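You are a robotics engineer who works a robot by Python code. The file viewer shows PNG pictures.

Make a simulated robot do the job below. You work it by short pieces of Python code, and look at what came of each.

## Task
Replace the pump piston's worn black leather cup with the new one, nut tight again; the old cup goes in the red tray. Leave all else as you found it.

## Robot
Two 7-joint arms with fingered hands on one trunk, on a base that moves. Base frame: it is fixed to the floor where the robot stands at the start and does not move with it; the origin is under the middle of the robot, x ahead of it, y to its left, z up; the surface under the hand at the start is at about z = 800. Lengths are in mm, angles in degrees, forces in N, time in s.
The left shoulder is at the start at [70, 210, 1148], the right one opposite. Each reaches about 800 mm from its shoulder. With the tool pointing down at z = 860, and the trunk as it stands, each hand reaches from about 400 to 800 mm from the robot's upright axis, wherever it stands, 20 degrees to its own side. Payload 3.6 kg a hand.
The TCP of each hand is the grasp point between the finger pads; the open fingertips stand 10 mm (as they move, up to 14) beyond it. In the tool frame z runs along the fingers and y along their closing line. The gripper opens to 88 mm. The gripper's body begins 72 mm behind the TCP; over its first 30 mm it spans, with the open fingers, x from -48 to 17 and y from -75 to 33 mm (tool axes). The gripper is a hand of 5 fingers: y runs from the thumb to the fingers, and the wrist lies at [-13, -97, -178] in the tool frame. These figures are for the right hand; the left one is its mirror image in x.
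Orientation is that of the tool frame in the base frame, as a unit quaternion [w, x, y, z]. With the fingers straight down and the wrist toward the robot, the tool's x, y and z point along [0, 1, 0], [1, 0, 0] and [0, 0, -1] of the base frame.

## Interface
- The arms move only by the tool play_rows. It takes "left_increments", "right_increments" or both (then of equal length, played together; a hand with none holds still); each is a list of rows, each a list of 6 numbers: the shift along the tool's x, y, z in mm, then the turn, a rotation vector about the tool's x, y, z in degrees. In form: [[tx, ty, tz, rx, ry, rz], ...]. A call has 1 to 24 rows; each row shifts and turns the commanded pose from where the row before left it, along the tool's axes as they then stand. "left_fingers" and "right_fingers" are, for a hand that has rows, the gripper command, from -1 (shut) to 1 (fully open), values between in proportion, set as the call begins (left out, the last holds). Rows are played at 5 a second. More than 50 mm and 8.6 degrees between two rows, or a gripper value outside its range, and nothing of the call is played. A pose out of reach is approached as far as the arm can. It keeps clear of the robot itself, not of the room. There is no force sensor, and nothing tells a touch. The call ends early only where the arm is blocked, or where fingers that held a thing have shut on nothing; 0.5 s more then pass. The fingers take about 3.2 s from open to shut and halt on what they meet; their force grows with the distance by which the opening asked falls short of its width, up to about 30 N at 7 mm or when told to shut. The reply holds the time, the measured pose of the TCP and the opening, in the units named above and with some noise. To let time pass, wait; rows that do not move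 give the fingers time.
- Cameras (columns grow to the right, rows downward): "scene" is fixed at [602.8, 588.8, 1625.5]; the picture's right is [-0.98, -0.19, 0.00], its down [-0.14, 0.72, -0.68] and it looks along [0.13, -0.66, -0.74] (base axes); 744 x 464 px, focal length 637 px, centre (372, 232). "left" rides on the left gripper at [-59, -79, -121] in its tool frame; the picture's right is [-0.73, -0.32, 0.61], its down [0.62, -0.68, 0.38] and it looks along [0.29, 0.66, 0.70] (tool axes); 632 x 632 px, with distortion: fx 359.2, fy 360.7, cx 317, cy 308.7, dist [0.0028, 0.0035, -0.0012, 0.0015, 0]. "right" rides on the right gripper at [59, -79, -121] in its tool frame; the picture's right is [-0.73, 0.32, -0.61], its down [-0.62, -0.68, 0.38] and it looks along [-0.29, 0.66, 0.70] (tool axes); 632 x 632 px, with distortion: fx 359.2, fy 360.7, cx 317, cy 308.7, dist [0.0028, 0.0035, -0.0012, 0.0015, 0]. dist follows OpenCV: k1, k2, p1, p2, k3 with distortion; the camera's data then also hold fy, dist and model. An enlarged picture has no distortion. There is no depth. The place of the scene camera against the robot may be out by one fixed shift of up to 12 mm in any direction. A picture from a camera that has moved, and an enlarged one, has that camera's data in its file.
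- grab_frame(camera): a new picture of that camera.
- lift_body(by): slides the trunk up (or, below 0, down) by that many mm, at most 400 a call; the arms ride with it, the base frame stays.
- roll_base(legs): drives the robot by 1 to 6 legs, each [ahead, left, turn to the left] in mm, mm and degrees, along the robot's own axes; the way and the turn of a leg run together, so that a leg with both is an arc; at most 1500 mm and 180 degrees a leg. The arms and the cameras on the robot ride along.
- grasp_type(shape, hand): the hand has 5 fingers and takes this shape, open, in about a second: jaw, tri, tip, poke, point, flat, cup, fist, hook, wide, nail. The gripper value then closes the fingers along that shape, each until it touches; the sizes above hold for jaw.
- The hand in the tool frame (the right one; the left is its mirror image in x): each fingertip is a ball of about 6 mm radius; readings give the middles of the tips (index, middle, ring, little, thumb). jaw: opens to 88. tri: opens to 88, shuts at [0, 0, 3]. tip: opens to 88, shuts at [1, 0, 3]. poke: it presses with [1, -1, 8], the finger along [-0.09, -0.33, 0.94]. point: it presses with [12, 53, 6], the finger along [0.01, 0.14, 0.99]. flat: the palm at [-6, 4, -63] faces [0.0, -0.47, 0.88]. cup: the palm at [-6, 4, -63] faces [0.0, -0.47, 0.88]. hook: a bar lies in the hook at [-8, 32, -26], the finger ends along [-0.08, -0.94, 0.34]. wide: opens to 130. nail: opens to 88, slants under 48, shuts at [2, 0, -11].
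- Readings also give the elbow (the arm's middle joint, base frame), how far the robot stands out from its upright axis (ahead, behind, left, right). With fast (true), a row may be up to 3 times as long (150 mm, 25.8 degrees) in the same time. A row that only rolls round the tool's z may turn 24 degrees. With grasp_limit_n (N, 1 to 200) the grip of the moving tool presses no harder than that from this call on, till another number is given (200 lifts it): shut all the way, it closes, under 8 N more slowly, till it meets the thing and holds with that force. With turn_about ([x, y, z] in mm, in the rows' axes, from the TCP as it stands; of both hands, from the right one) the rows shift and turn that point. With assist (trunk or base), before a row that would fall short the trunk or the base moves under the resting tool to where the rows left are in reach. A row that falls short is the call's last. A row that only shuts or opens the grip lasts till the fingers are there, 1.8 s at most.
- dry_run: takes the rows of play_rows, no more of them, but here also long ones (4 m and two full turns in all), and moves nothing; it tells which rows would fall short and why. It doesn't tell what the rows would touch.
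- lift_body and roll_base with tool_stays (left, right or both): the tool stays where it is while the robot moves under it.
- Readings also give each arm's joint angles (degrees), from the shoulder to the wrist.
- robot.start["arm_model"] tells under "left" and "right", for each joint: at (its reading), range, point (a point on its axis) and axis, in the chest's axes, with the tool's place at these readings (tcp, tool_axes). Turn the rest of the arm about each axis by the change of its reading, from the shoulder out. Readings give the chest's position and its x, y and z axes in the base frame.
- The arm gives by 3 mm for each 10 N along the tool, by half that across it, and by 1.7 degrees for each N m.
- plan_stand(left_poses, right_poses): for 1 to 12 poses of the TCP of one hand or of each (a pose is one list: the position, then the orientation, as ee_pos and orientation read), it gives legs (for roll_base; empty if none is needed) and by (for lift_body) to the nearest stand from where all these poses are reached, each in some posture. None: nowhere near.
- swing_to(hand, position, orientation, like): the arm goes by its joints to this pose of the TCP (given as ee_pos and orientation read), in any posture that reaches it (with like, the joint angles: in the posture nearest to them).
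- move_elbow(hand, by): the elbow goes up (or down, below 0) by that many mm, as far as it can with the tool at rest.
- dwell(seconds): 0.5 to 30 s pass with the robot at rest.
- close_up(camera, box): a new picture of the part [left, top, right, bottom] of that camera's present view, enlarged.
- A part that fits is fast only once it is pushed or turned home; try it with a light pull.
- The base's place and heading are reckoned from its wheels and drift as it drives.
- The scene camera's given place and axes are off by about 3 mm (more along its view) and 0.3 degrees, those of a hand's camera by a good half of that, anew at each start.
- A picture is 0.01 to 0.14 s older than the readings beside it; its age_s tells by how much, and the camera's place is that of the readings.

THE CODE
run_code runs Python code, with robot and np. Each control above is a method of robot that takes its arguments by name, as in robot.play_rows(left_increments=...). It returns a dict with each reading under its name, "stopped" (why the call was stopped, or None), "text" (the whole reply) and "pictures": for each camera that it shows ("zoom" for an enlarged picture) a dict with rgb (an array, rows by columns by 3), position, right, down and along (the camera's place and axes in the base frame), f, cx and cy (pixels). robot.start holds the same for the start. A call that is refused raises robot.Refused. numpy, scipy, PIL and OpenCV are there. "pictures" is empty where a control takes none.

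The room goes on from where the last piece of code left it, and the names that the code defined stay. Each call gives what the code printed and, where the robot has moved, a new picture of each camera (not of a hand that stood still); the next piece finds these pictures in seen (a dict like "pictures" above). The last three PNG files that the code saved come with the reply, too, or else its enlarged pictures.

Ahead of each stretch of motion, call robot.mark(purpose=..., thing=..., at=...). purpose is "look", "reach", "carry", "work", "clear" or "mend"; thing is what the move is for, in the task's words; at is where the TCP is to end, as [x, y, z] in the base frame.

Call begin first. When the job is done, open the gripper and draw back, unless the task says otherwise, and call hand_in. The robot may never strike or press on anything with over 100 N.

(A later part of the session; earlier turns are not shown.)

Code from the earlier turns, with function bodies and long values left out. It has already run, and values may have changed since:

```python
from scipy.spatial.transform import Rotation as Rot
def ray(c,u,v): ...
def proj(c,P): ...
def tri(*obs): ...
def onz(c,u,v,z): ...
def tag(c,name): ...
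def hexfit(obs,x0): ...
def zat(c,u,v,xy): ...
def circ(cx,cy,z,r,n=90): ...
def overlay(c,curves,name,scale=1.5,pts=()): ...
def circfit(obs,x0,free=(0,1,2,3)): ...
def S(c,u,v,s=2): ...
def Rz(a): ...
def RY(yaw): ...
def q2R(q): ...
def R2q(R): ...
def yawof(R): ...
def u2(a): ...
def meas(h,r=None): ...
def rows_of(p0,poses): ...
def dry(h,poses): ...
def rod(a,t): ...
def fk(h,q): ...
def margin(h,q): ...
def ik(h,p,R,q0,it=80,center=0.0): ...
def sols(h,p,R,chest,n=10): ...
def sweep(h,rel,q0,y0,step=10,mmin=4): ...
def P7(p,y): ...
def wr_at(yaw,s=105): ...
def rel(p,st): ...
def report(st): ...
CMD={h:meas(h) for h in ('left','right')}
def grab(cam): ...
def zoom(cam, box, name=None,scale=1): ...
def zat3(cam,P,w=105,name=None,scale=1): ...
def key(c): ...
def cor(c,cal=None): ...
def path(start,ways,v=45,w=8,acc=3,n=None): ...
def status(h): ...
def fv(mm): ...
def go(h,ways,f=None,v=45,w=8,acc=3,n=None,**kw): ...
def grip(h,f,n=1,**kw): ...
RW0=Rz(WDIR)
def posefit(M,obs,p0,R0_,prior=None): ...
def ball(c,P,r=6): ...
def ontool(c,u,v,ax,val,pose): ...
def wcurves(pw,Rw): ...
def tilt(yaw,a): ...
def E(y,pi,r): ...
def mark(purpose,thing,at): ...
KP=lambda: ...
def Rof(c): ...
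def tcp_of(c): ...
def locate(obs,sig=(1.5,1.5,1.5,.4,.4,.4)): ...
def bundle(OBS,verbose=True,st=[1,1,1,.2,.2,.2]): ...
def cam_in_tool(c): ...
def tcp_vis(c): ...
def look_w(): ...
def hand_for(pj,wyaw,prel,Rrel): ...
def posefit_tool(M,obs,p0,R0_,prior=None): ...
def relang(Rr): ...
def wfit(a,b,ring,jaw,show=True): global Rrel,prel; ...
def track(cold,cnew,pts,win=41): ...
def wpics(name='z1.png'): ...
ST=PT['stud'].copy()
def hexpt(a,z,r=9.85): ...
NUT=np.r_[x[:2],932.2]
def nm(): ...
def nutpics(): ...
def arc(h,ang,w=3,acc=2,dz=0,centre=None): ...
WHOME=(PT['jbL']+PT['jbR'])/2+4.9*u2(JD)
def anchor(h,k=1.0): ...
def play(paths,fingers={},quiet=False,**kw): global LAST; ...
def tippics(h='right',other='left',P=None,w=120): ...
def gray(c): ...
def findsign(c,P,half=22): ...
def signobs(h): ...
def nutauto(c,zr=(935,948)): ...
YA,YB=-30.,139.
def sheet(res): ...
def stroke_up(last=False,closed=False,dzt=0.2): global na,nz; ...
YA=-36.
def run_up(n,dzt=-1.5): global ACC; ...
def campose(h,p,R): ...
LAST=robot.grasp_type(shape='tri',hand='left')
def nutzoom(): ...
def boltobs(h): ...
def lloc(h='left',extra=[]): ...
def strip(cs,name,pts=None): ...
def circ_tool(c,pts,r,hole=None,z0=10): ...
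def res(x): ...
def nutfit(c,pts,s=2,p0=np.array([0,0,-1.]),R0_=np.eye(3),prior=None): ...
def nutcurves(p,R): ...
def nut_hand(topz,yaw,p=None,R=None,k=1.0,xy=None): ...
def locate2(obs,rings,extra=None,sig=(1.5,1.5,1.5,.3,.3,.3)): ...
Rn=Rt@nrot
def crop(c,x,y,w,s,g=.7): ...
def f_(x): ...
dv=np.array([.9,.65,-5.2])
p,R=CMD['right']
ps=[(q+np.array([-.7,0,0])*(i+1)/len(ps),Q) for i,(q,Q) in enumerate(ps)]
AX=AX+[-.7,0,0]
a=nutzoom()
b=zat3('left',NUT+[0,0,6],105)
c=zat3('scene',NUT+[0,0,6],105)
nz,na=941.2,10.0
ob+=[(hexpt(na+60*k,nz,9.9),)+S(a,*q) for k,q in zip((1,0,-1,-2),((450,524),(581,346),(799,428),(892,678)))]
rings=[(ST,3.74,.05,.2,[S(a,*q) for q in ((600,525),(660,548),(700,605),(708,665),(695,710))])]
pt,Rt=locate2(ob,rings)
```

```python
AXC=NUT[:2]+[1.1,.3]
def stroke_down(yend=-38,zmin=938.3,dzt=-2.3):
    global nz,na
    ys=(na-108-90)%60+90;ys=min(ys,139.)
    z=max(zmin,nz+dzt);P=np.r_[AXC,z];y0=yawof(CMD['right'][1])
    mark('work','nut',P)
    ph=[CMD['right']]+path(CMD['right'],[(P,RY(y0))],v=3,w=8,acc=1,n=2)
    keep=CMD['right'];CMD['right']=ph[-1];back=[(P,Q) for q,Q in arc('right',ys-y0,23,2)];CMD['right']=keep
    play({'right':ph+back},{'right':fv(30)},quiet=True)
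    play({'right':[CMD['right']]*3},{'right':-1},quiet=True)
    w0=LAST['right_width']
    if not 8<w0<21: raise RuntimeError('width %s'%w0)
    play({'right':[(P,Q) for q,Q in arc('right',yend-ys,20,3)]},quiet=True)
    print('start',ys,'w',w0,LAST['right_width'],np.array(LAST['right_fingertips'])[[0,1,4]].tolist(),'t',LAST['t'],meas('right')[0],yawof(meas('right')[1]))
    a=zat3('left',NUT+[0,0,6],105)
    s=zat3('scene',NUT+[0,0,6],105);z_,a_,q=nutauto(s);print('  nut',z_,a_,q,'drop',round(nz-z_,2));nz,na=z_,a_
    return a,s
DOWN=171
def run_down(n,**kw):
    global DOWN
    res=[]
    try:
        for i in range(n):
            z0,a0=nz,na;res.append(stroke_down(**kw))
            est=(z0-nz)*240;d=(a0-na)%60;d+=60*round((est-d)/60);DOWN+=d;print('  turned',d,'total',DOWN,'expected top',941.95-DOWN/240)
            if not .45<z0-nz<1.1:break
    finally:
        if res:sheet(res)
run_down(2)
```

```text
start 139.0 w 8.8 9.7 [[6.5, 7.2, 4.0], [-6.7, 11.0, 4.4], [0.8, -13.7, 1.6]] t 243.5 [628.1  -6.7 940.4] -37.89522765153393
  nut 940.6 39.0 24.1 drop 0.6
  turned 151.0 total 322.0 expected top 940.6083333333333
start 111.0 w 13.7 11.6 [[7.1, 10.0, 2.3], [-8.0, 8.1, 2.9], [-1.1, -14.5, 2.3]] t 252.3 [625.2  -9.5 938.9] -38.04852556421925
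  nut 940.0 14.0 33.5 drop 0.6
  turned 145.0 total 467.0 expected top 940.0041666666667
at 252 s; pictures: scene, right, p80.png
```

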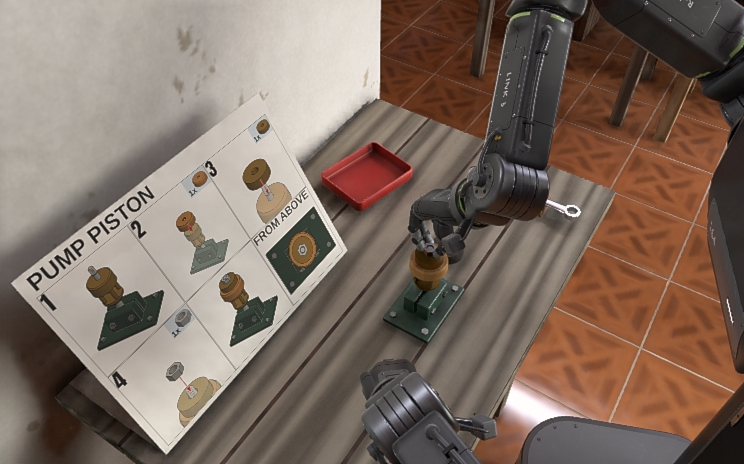

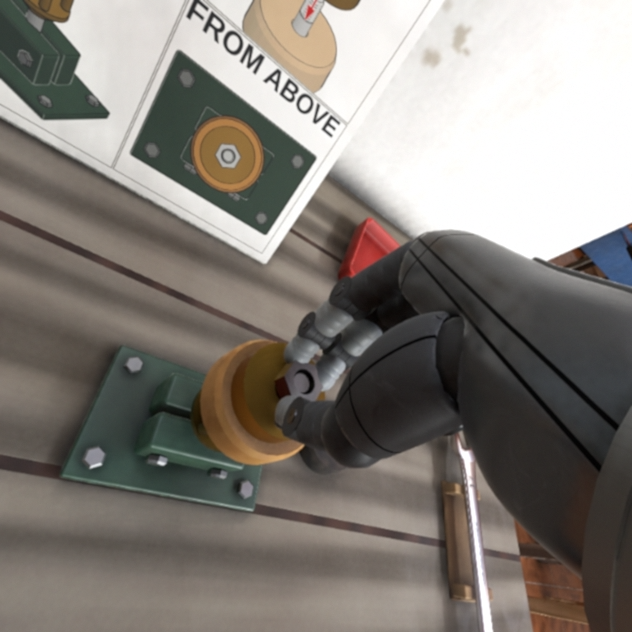

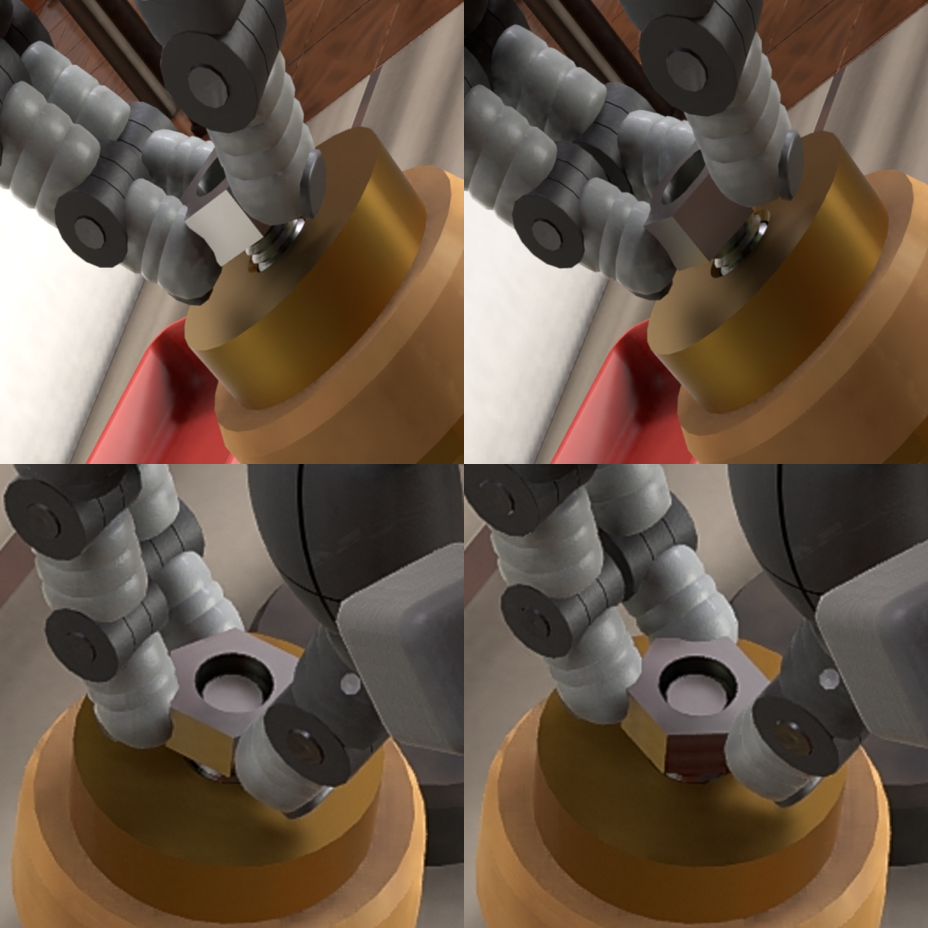

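```python
run_down(3)
```

```text
start 139.0 w 10.4 11.5 [[8.0, 8.7, 2.6], [-7.8, 11.3, 3.1], [1.0, -11.3, 1.3]] t 261.3 [626.6  -6.  937.9] -38.047611421237995
  nut 939.3 35.0 25.8 drop 0.7
  turned 159.0 total 626.0 expected top 939.3416666666667
start 107.0 w 13.4 12.7 [[7.9, 9.5, 3.0], [-6.8, 11.0, 3.3], [1.2, -12.9, 2.4]] t 269.7 [627.   -8.5 940.2] -38.30498090862282
  nut 938.8 36.0 27.3 drop 0.5
  turned 119.0 total 745.0 expected top 938.8458333333334
start 108.0 w 13.3 13.4 [[7.0, 11.7, 3.2], [-6.8, 11.4, 2.5], [0.1, -13.4, 1.7]] t 278.3 [625.1  -6.9 939.4] -38.30485058104785
  nut 938.2 11.0 31.7 drop 0.6
  turned 145.0 total 890.0 expected top 938.2416666666667
at 278 s; pictures: scene, p81.png
```

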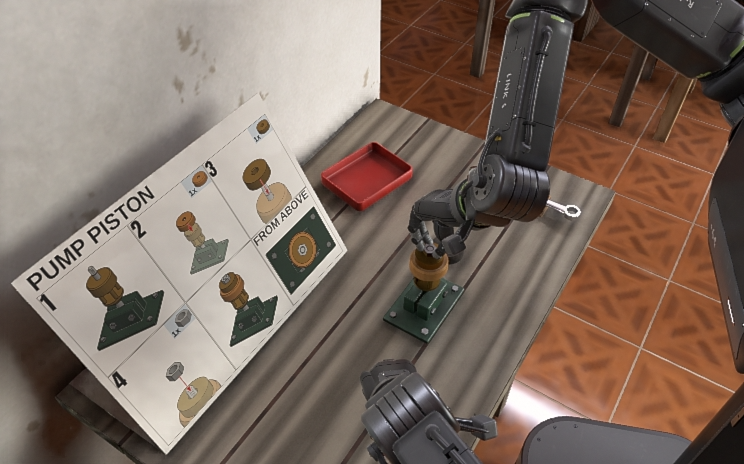

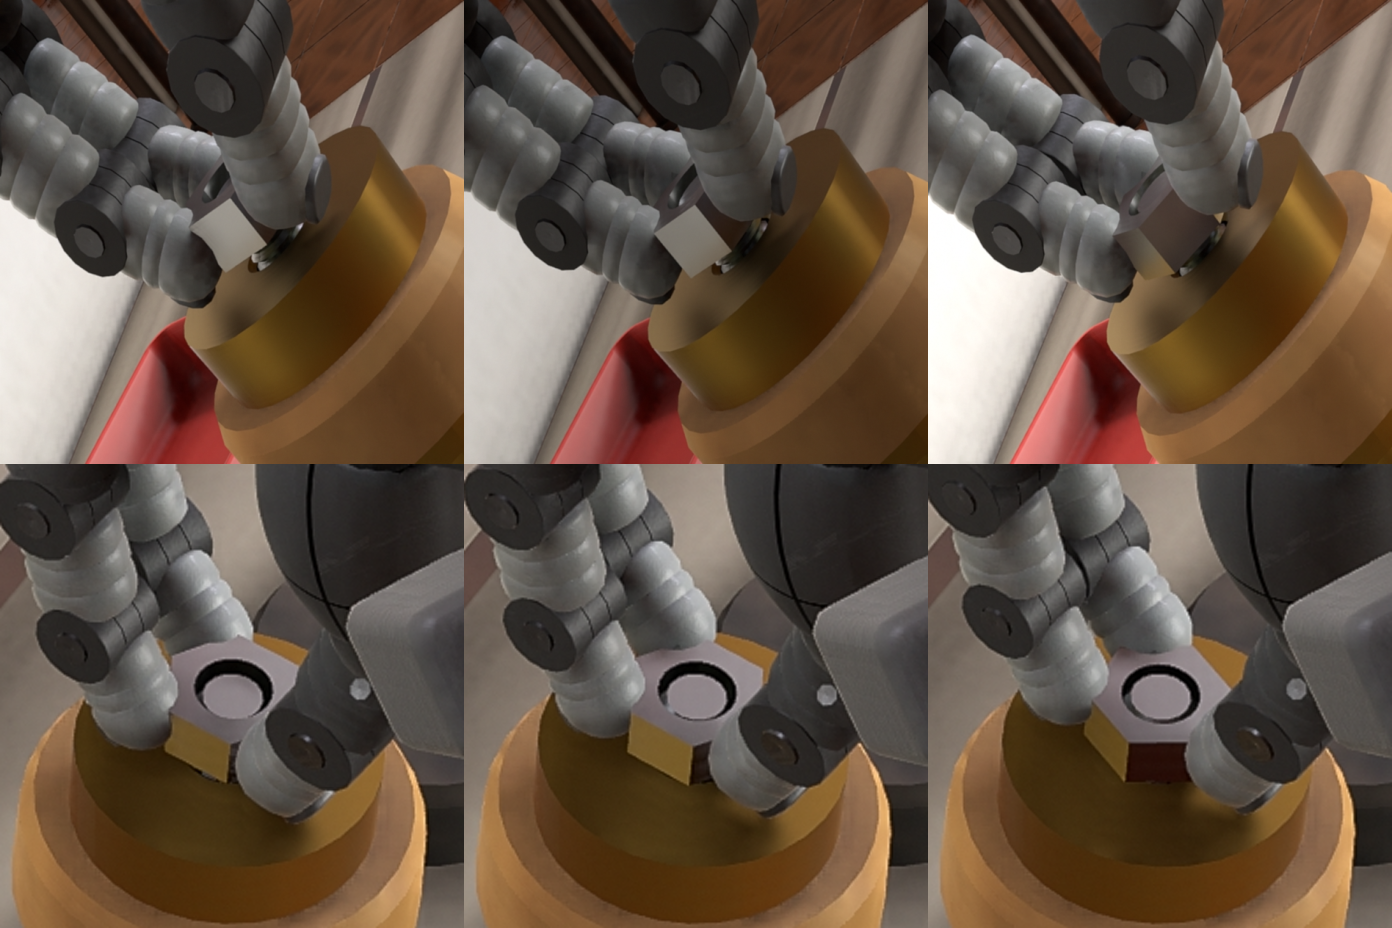

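```python
run_down(3,zmin=937.7)
```

```text
start 139.0 w 10.9 11.3 [[8.2, 9.8, 2.3], [-7.0, 9.4, 2.7], [-0.9, -14.3, 1.4]] t 287.5 [626.8  -7.7 938.3] -38.0486413050524
  nut 937.5 18.0 29.9 drop 0.7
  turned 173.0 total 1063.0 expected top 937.5208333333334
start 90.0 w 10.9 8.8 [[7.7, 8.0, 3.5], [-7.4, 10.3, 2.2], [2.0, -11.9, 2.1]] t 296.0 [627.1  -6.  939.4] -38.20184947711444
  nut 937.0 34.0 17.3 drop 0.5
  turned 104.0 total 1167.0 expected top 937.0875000000001
start 106.0 w 13.6 13.1 [[7.8, 12.3, 2.9], [-7.3, 11.0, 3.3], [0.3, -13.5, 2.0]] t 305.5 [624.7  -7.4 939.9] -38.04875115250605
  nut 936.4 11.0 30.4 drop 0.6
  turned 143.0 total 1310.0 expected top 936.4916666666667
at 306 s; pictures: scene, p82.png
```

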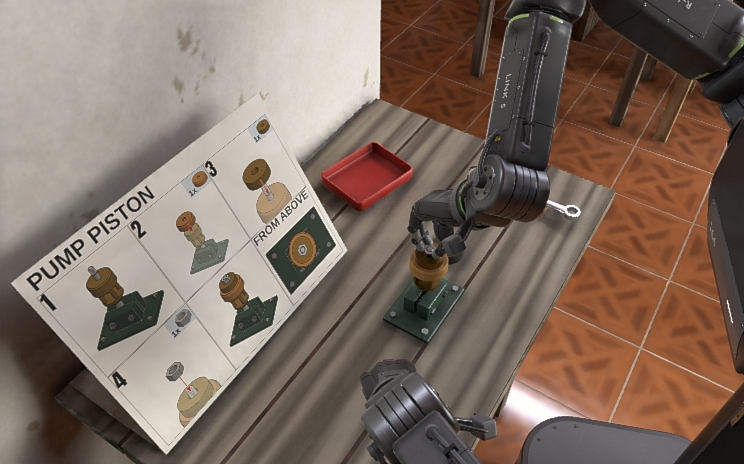

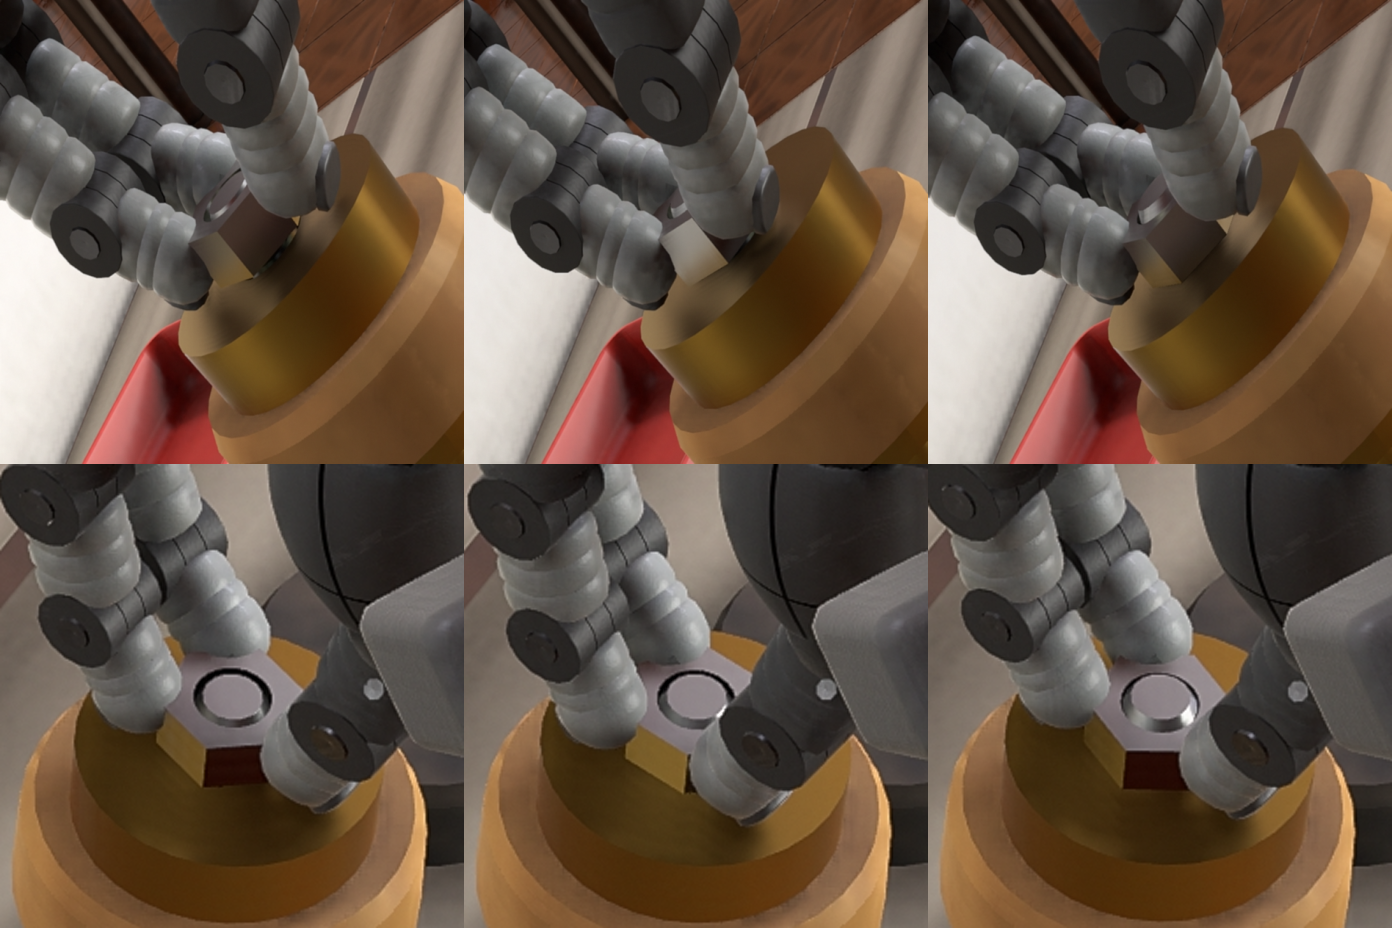

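```python
r_=stroke_down(yend=0,zmin=937.7)
strip([nutzoom(),r_[0],r_[1]],nm())
oc=np.array([604,-127,818.])
o1=zat3('scene',oc,105);o2=zat3('left',oc,105);o3=zat3('right',oc,150);strip([o2,o3,o1],nm(),[oc])
```

```text
start 139.0 w 11.9 13.0 [[8.9, 10.3, 4.0], [-7.3, 9.9, 3.0], [-0.3, -14.2, 2.5]] t 315.1 [625.3  -7.8 937.7] -0.16208098070414348
  nut 935.8 3.0 42.4 drop 0.6
at 315 s; pictures: scene, right, p83.png, p84.png
```

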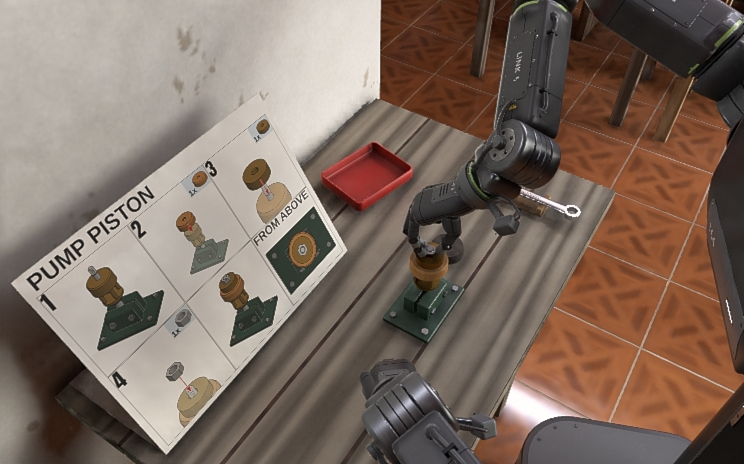

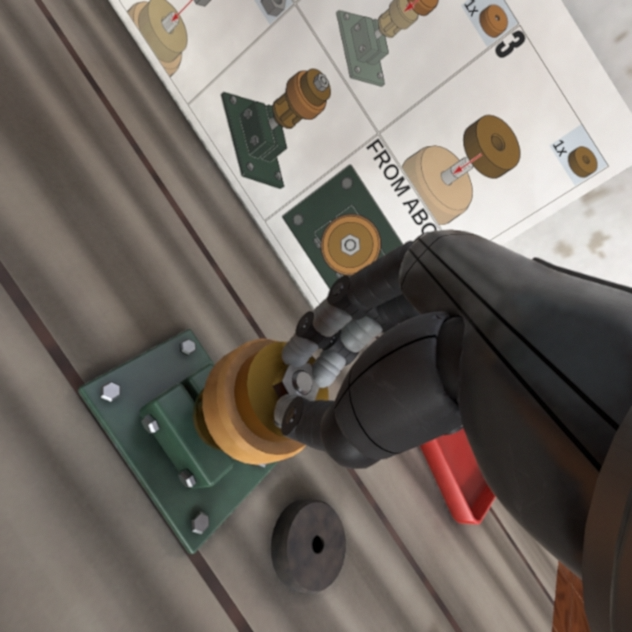

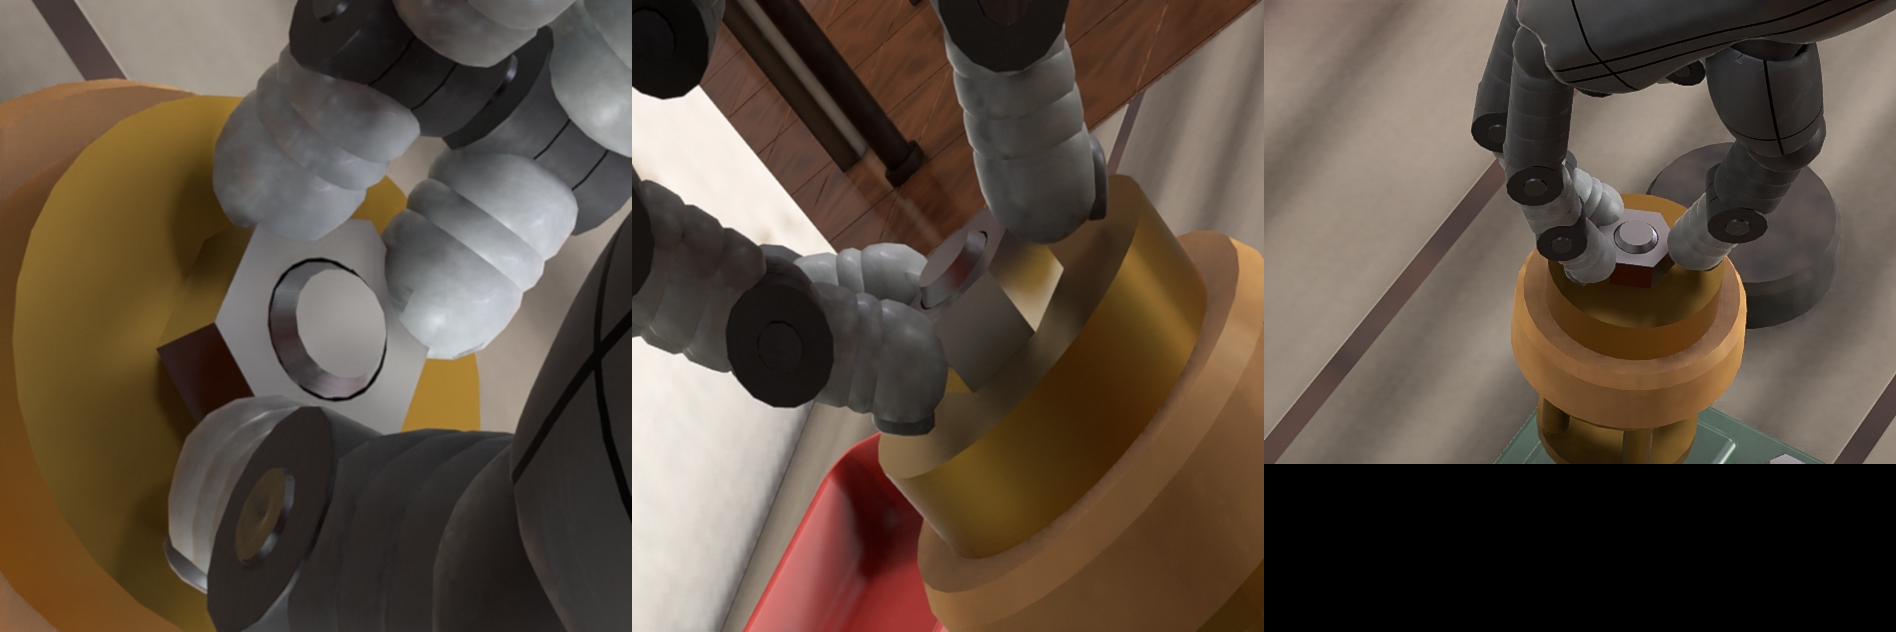

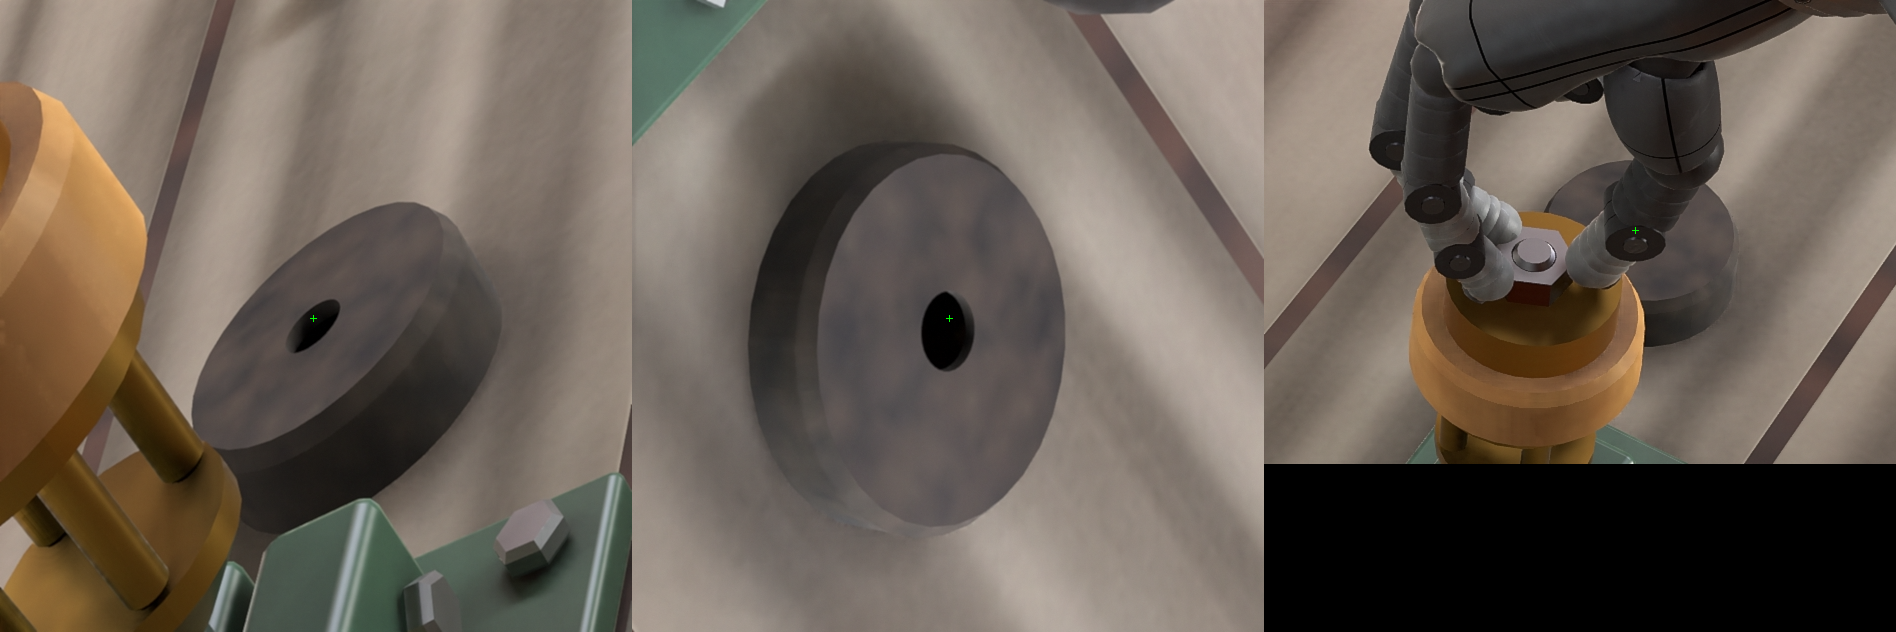

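```python
a=nutzoom();ob=signobs('right')+[('stud',a,339,323)];print([o[0] for o in ob])
locate(ob,sig=(1,1,1,.2,.2,.2));pt,Rt=tcp_vis(a);print(pt,CMD['right'][0],np.degrees(Rot.from_matrix(Rt@CMD['right'][1].T).as_rotvec()))
o3=zat3('right',oc,150)
def darkc(c,P,r=45):
    q=proj(cor(c),P)[0];g=c['rgb'].astype(float).mean(2);Y,X=np.indices(g.shape);m=(np.hypot(X-q[0],Y-q[1])<r)&(g<55);return X[m].mean(),Y[m].mean()
q=darkc(o3,oc,70);print(q,onz(cor(o3),*q,818),onz(cor(o2),314,326,818))
OC=onz(cor(o3),*q,818)
t=zat3('scene',np.array([767,-276,810.]),120);overlay(cor(t),[circ(767,-276,803.5,28)],nm(),2)
```

```text
['sC', 'sTL', 'sBL', 'stud']
station [-0.16  0.23  0.36  0.03 -0.04  0.17] res [ 0.26 -0.02 -0.35 -0.32 -0.12 -0.06  0.08  0.12]
[626.34  -9.36 938.35] [626.51  -9.64 937.7 ] [ 0.17 -0.   -0.02]
(np.float64(314.6671798029557), np.float64(327.679802955665)) [ 602.34 -127.3   818.  ] [ 604.29 -124.47  818.  ]
at 315 s; pictures: p85.png
```

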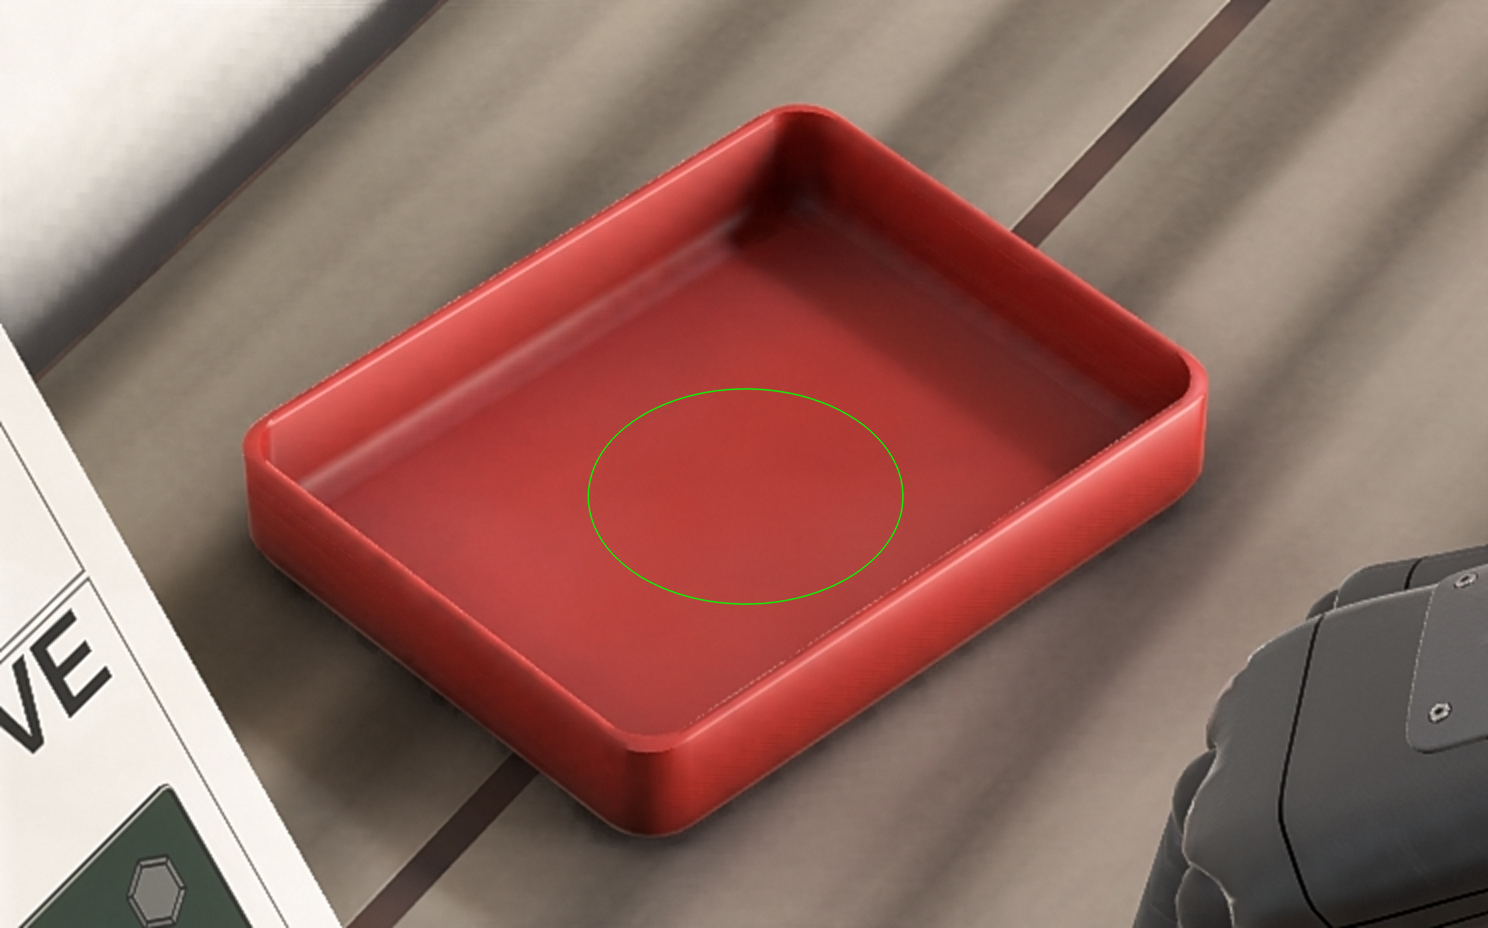

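```python
OC=np.array([603,-127.4,818.])
p,R=CMD['right']
ph=[CMD['right']]+path(CMD['right'],[(p+[0,0,32],R),(np.array([604,-132,975.]),RY(30)),(np.r_[OC[:2],880],RY(45)),(np.r_[OC[:2],834],RY(45))],v=32,w=8,acc=3)
mark('reach','old black cup',np.r_[OC[:2],811.5])
play({'right':ph},{'right':fv(74)})
a=zat3('right',OC,200);s=zat3('scene',OC,130);l=zat3('left',OC,130);strip([a,l,s],nm(),[OC])
q=darkc(a,OC,60);ct=cam_in_tool(a);print(q,onz(cor(a),*q,818),tcp_vis(a)[0])
```

```text
right t 319.9 pos [ 602.  -127.9  834.4] yaw 44.61 err [-1.  -0.5  0.4] [ 0.24  0.27 -0.39] w 74.6 q [  95.   63. -123.  122.   56.  -30.   30.] stop None
code113:5: RuntimeWarning: Mean of empty slice.
  q=proj(cor(c),P)[0];g=c['rgb'].astype(float).mean(2);Y,X=np.indices(g.shape);m=(np.hypot(X-q[0],Y-q[1])<r)&(g<55);return X[m].mean(),Y[m].mean()
numpy/_core/_methods.py:144: RuntimeWarning: invalid value encountered in scalar divide
  ret = ret.dtype.type(ret / rcount)
(np.float64(nan), np.float64(nan)) [nan nan nan] [ 600.59 -128.49  833.9 ]
at 320 s; pictures: scene, right, p86.png
```

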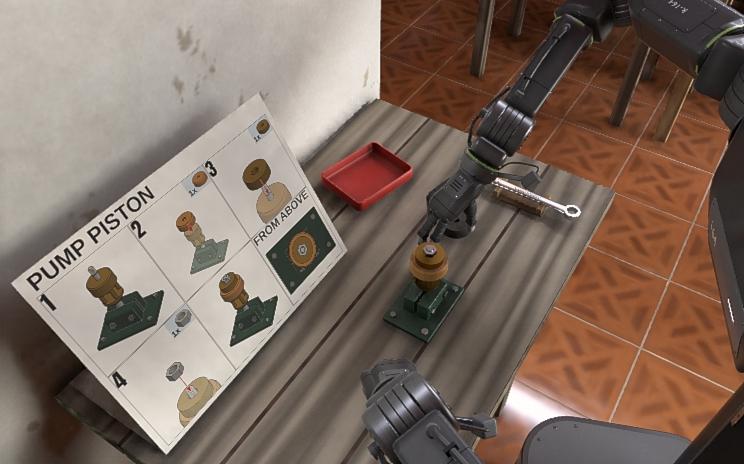

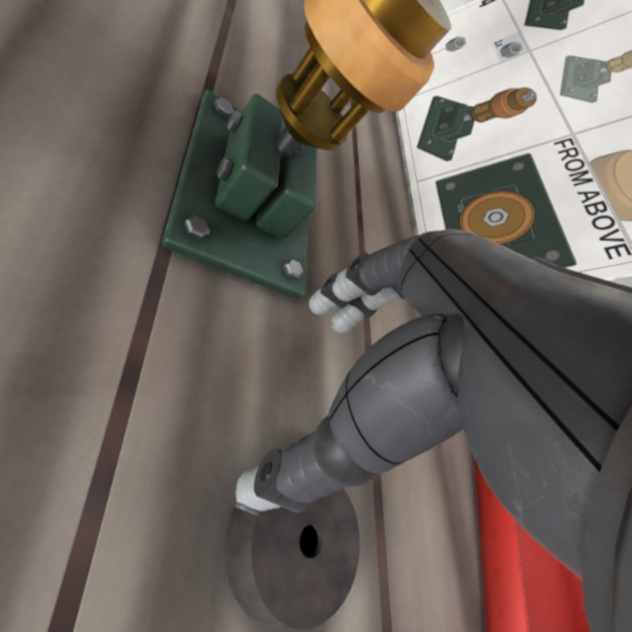

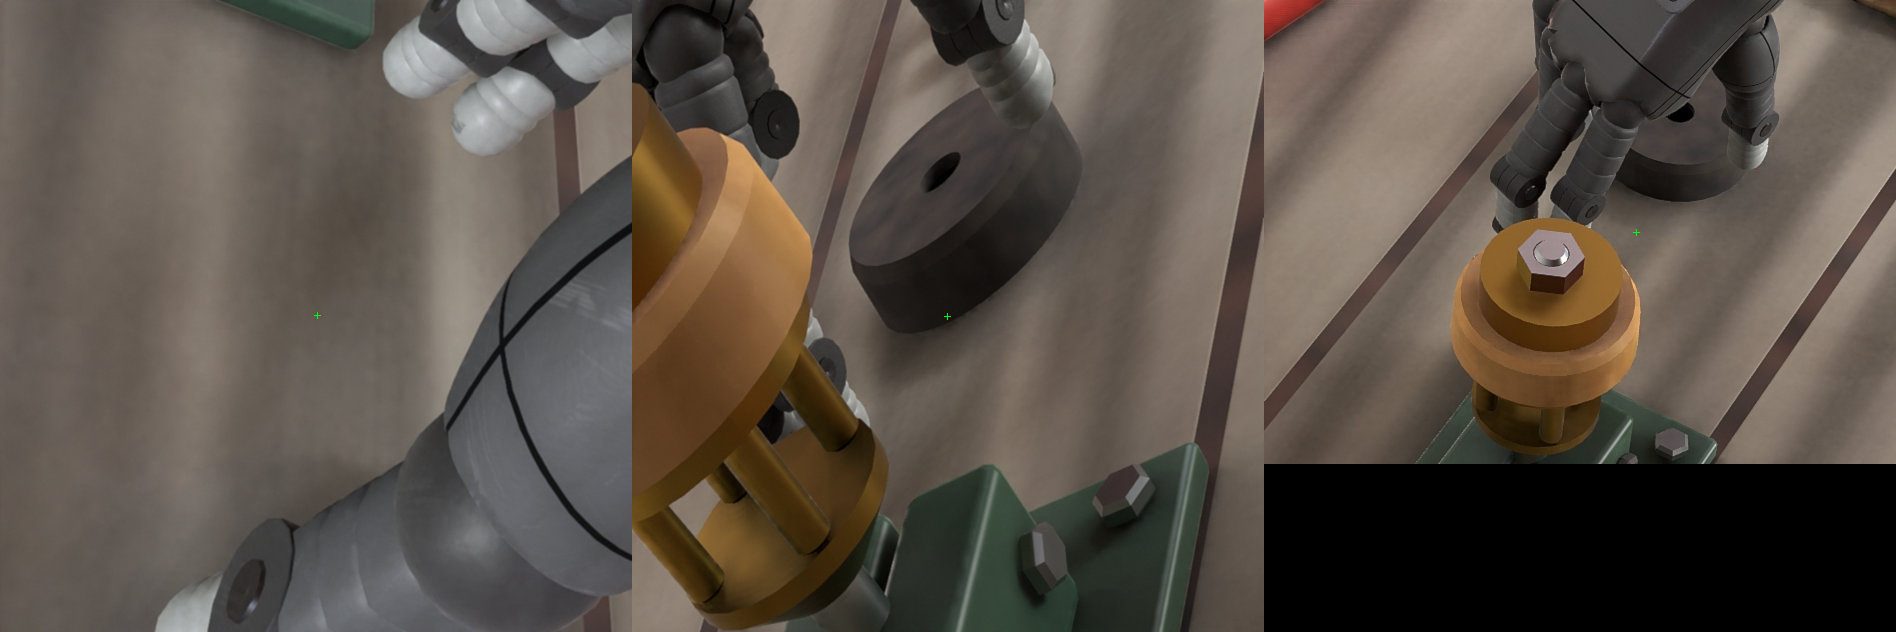

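```python
g=grab('right');ob=signobs('right')+boltobs('right');print([o[0] for o in ob])
locate(ob,sig=(1,1,1,.2,.2,.2));pt,Rt=tcp_vis(ob[0][1]);print(pt,CMD['right'][0])
O2=onz(cor(g),310,541,818);a=zat3('right',O2,200);q=darkc(a,O2,70);O2=onz(cor(a),*q,818);print(O2,onz(cor(l),940-632,172,818))
a2=zat3('right',O2,200);print(onz(cor(a2),*darkc(a2,O2,70),818))
overlay(cor(a),[circ(*O2,25.5),circ(*O2[:2],801,28)],nm(),1.5)
s=zoom('scene',[300,120,620,320]);overlay(cor(s),wcurves(WHOME+[1.5,1.5,0],RW0)+[circ(767,-276,803.5,28),circ(*O2,25.5)],nm(),2)
```

```text
['sC', 'sTL', 'sBL']
station [ 0.19  0.4   0.23  0.04 -0.04  0.04] res [-0.28 -0.05 -0.4   0.06  0.81 -0.22]
[ 600.81 -128.08  834.11] [ 603.  -127.4  834. ]
[ 593.04 -188.09  818.  ] [ 595.3  -184.29  818.  ]
[ 592.99 -188.07  818.  ]
at 320 s; pictures: p87.png, p88.png
```

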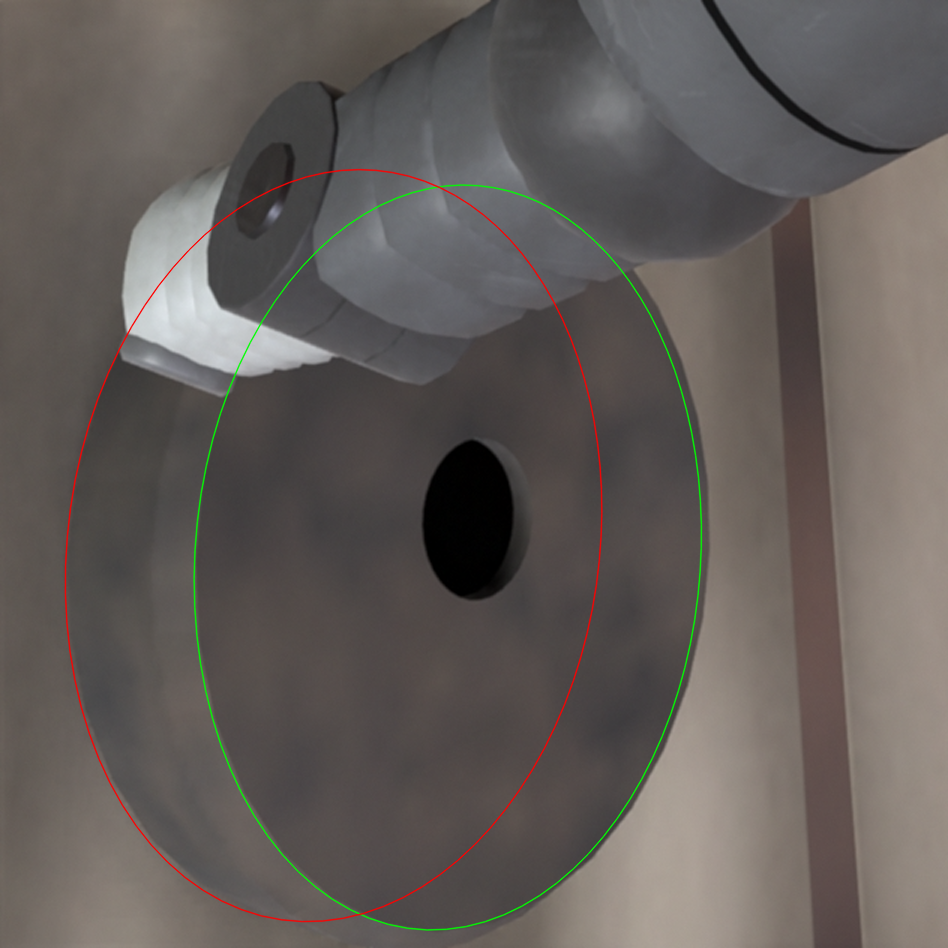

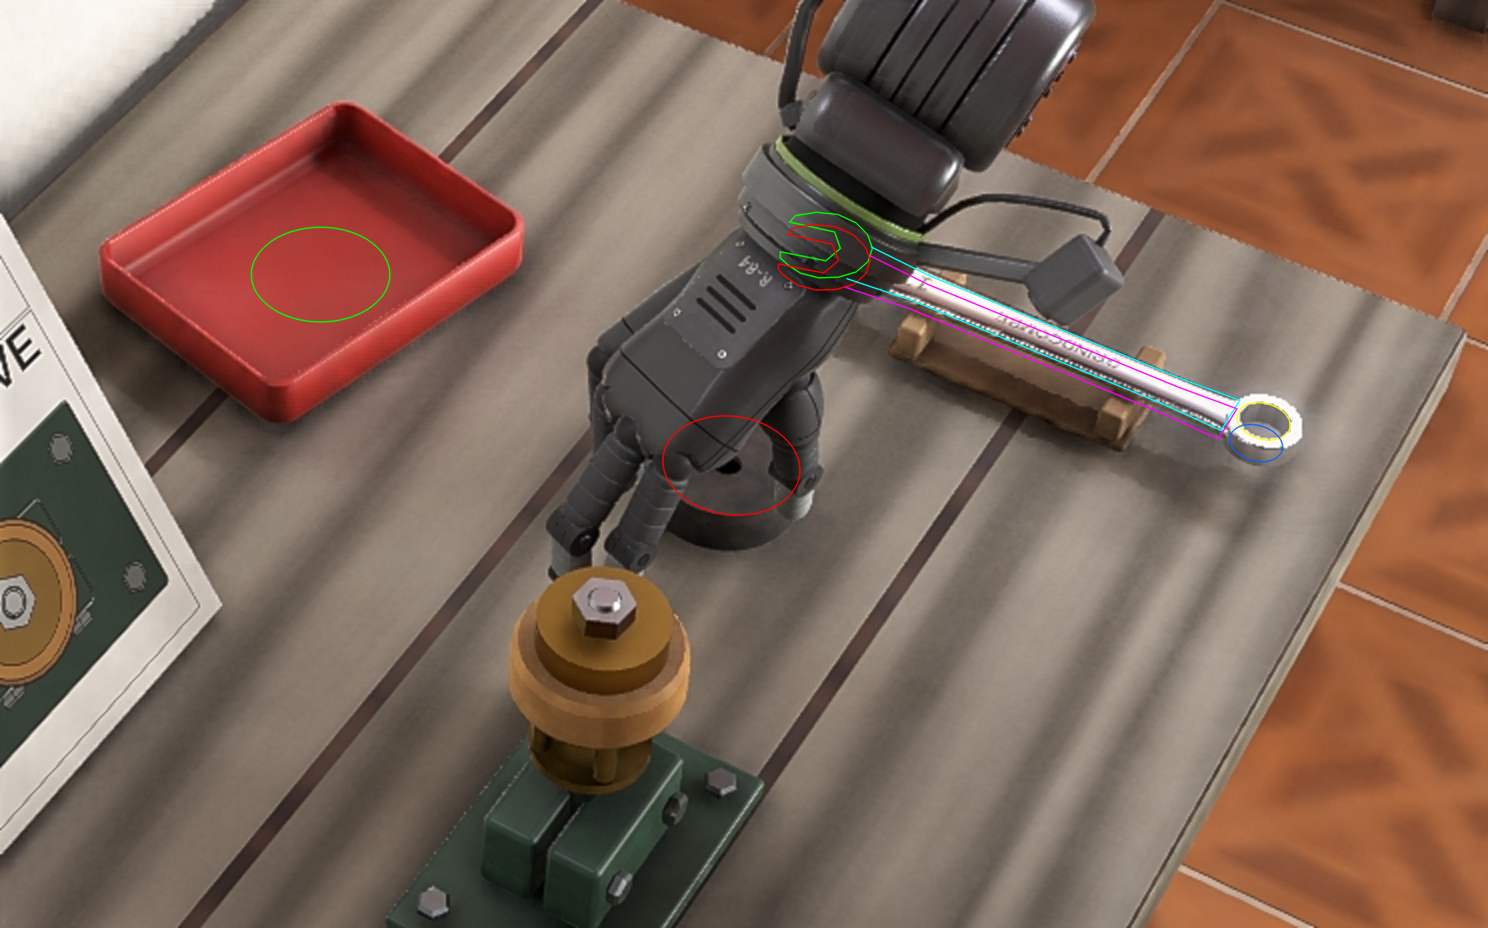

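```python
CMD['right']=(pt.copy(),CMD['right'][1]);OC=O2+[.3,-.3,0]
mark('reach','old black cup',np.r_[OC[:2],811.5])
go('right',[((pt+np.r_[OC[:2],834])/2+[0,0,10],RY(47)),(np.r_[OC[:2],832],RY(48))],v=18,acc=2)
a=zat3('right',OC,220);q=darkc(a,OC,70);O3=onz(cor(a),*q,818);pt,Rt=tcp_vis(a);print(O3,pt,'in tool',Rt.T@(O3-pt))
strip([a,zat3('left',OC,130),zat3('scene',OC,130)],nm(),[OC])
```

```text
right t 321.5 pos [ 593.2 -186.2  833.4] yaw 47.8 err [-0.14  2.19  1.4 ] [-0.15 -0.07 -0.2 ] w 74.6 q [  94.   74. -122.  119.   76.  -28.    1.] stop None
[ 594.08 -189.22  818.  ] [ 594.42 -187.55  834.12] in tool [-0.85 -1.46 16.12]
at 321 s; pictures: scene, right, p89.png
```

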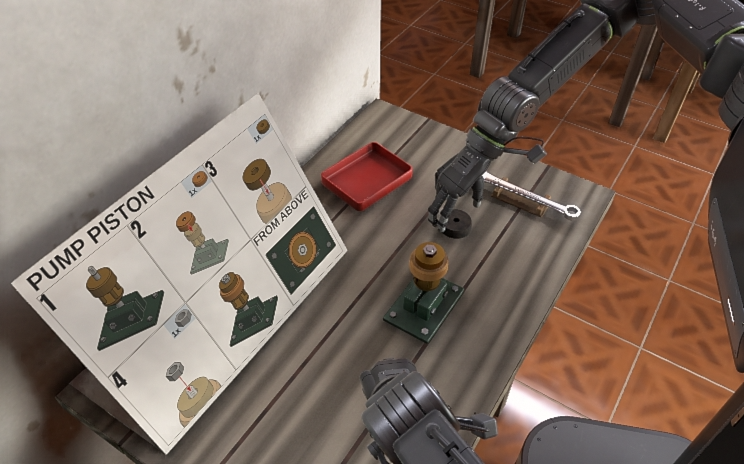

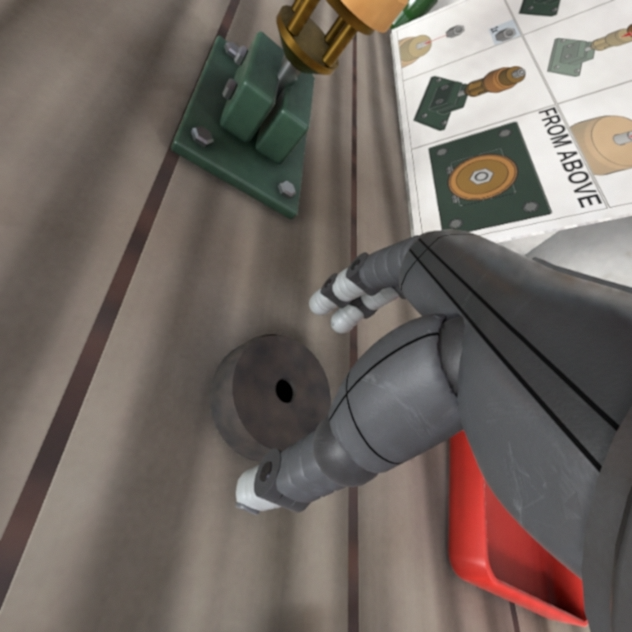

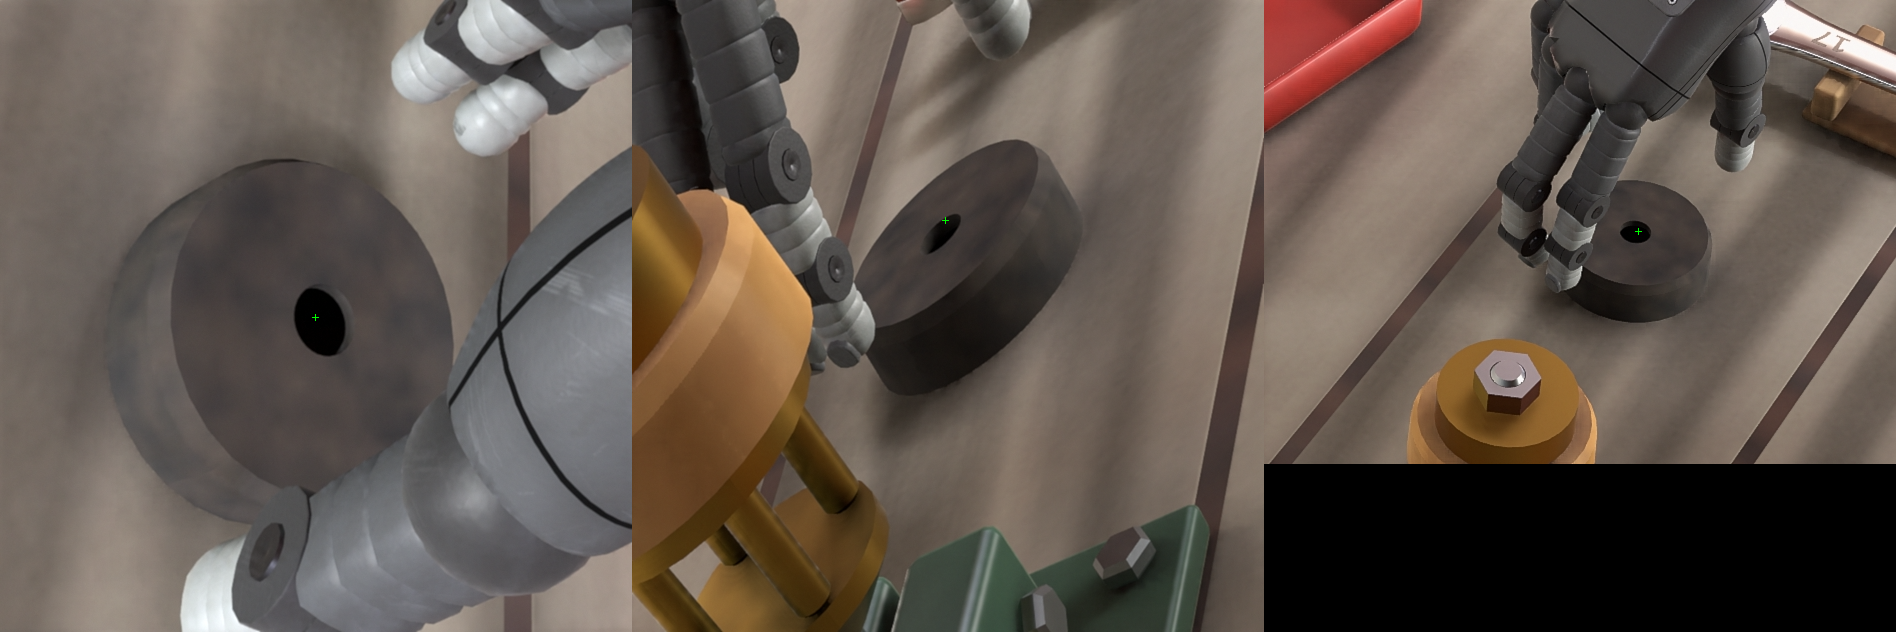

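```python
p,R=CMD['right'];P=np.array([p[0],p[1]-1,811.3])
go('right',[(P,R)],v=8,acc=2)
grip('right',-1,grasp_limit_n=10)
strip([zat3('right',OC,220),zat3('left',OC,130),zat3('scene',OC,130)],nm(),[OC])
TR=np.array([765,-276,814.3])
cp=path(CMD['right'],[(P+[0,0,55],R),(TR+[0,0,62],RY(55)),(TR+[0,0,6],RY(55))],v=30,acc=3)
print(dry('right',cp),np.round([q for q,_ in cp]))
```

```text
right t 322.6 pos [ 593.7 -187.   810.8] yaw 47.8 err [ 0.36  2.39 -0.5 ] [-0.21  0.08 -0.2 ] w 74.6 q [  91.   72. -122.  117.   73.  -25.    2.] stop None
right t 324.7 pos [ 593.7 -187.   810.6] yaw 47.8 err [ 0.36  2.39 -0.7 ] [-0.26 -0.02 -0.2 ] w 49.7 q [  91.   72. -122.  117.   73.  -25.    2.] stop None
[[7.0, 28.7, 2.9], [-7.9, 29.1, 3.1], [-20.9, -6.5, -50.7], [-31.3, -5.8, -57.3], [-0.6, -33.5, 3.1]]
every row is in reach
right fingertips at the last pose, as now bent (base frame): [[776.0, -246.0, 818.0], [788.0, -255.0, 818.0], [778.0, -291.0, 872.0], [787.0, -297.0, 878.0], [746.0, -301.0, 818.0]] [[ 594. -190.  821.]
 [ 600. -193.  838.]
 [ 618. -202.  856.]
 [ 641. -214.  866.]
 [ 666. -226.  870.]
 [ 690. -238.  872.]
 [ 715. -251.  870.]
 [ 739. -263.  863.]
 [ 758. -273.  847.]
 [ 764. -276.  830.]
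 [ 765. -276.  820.]]
at 325 s; pictures: scene, right, p90.png
```

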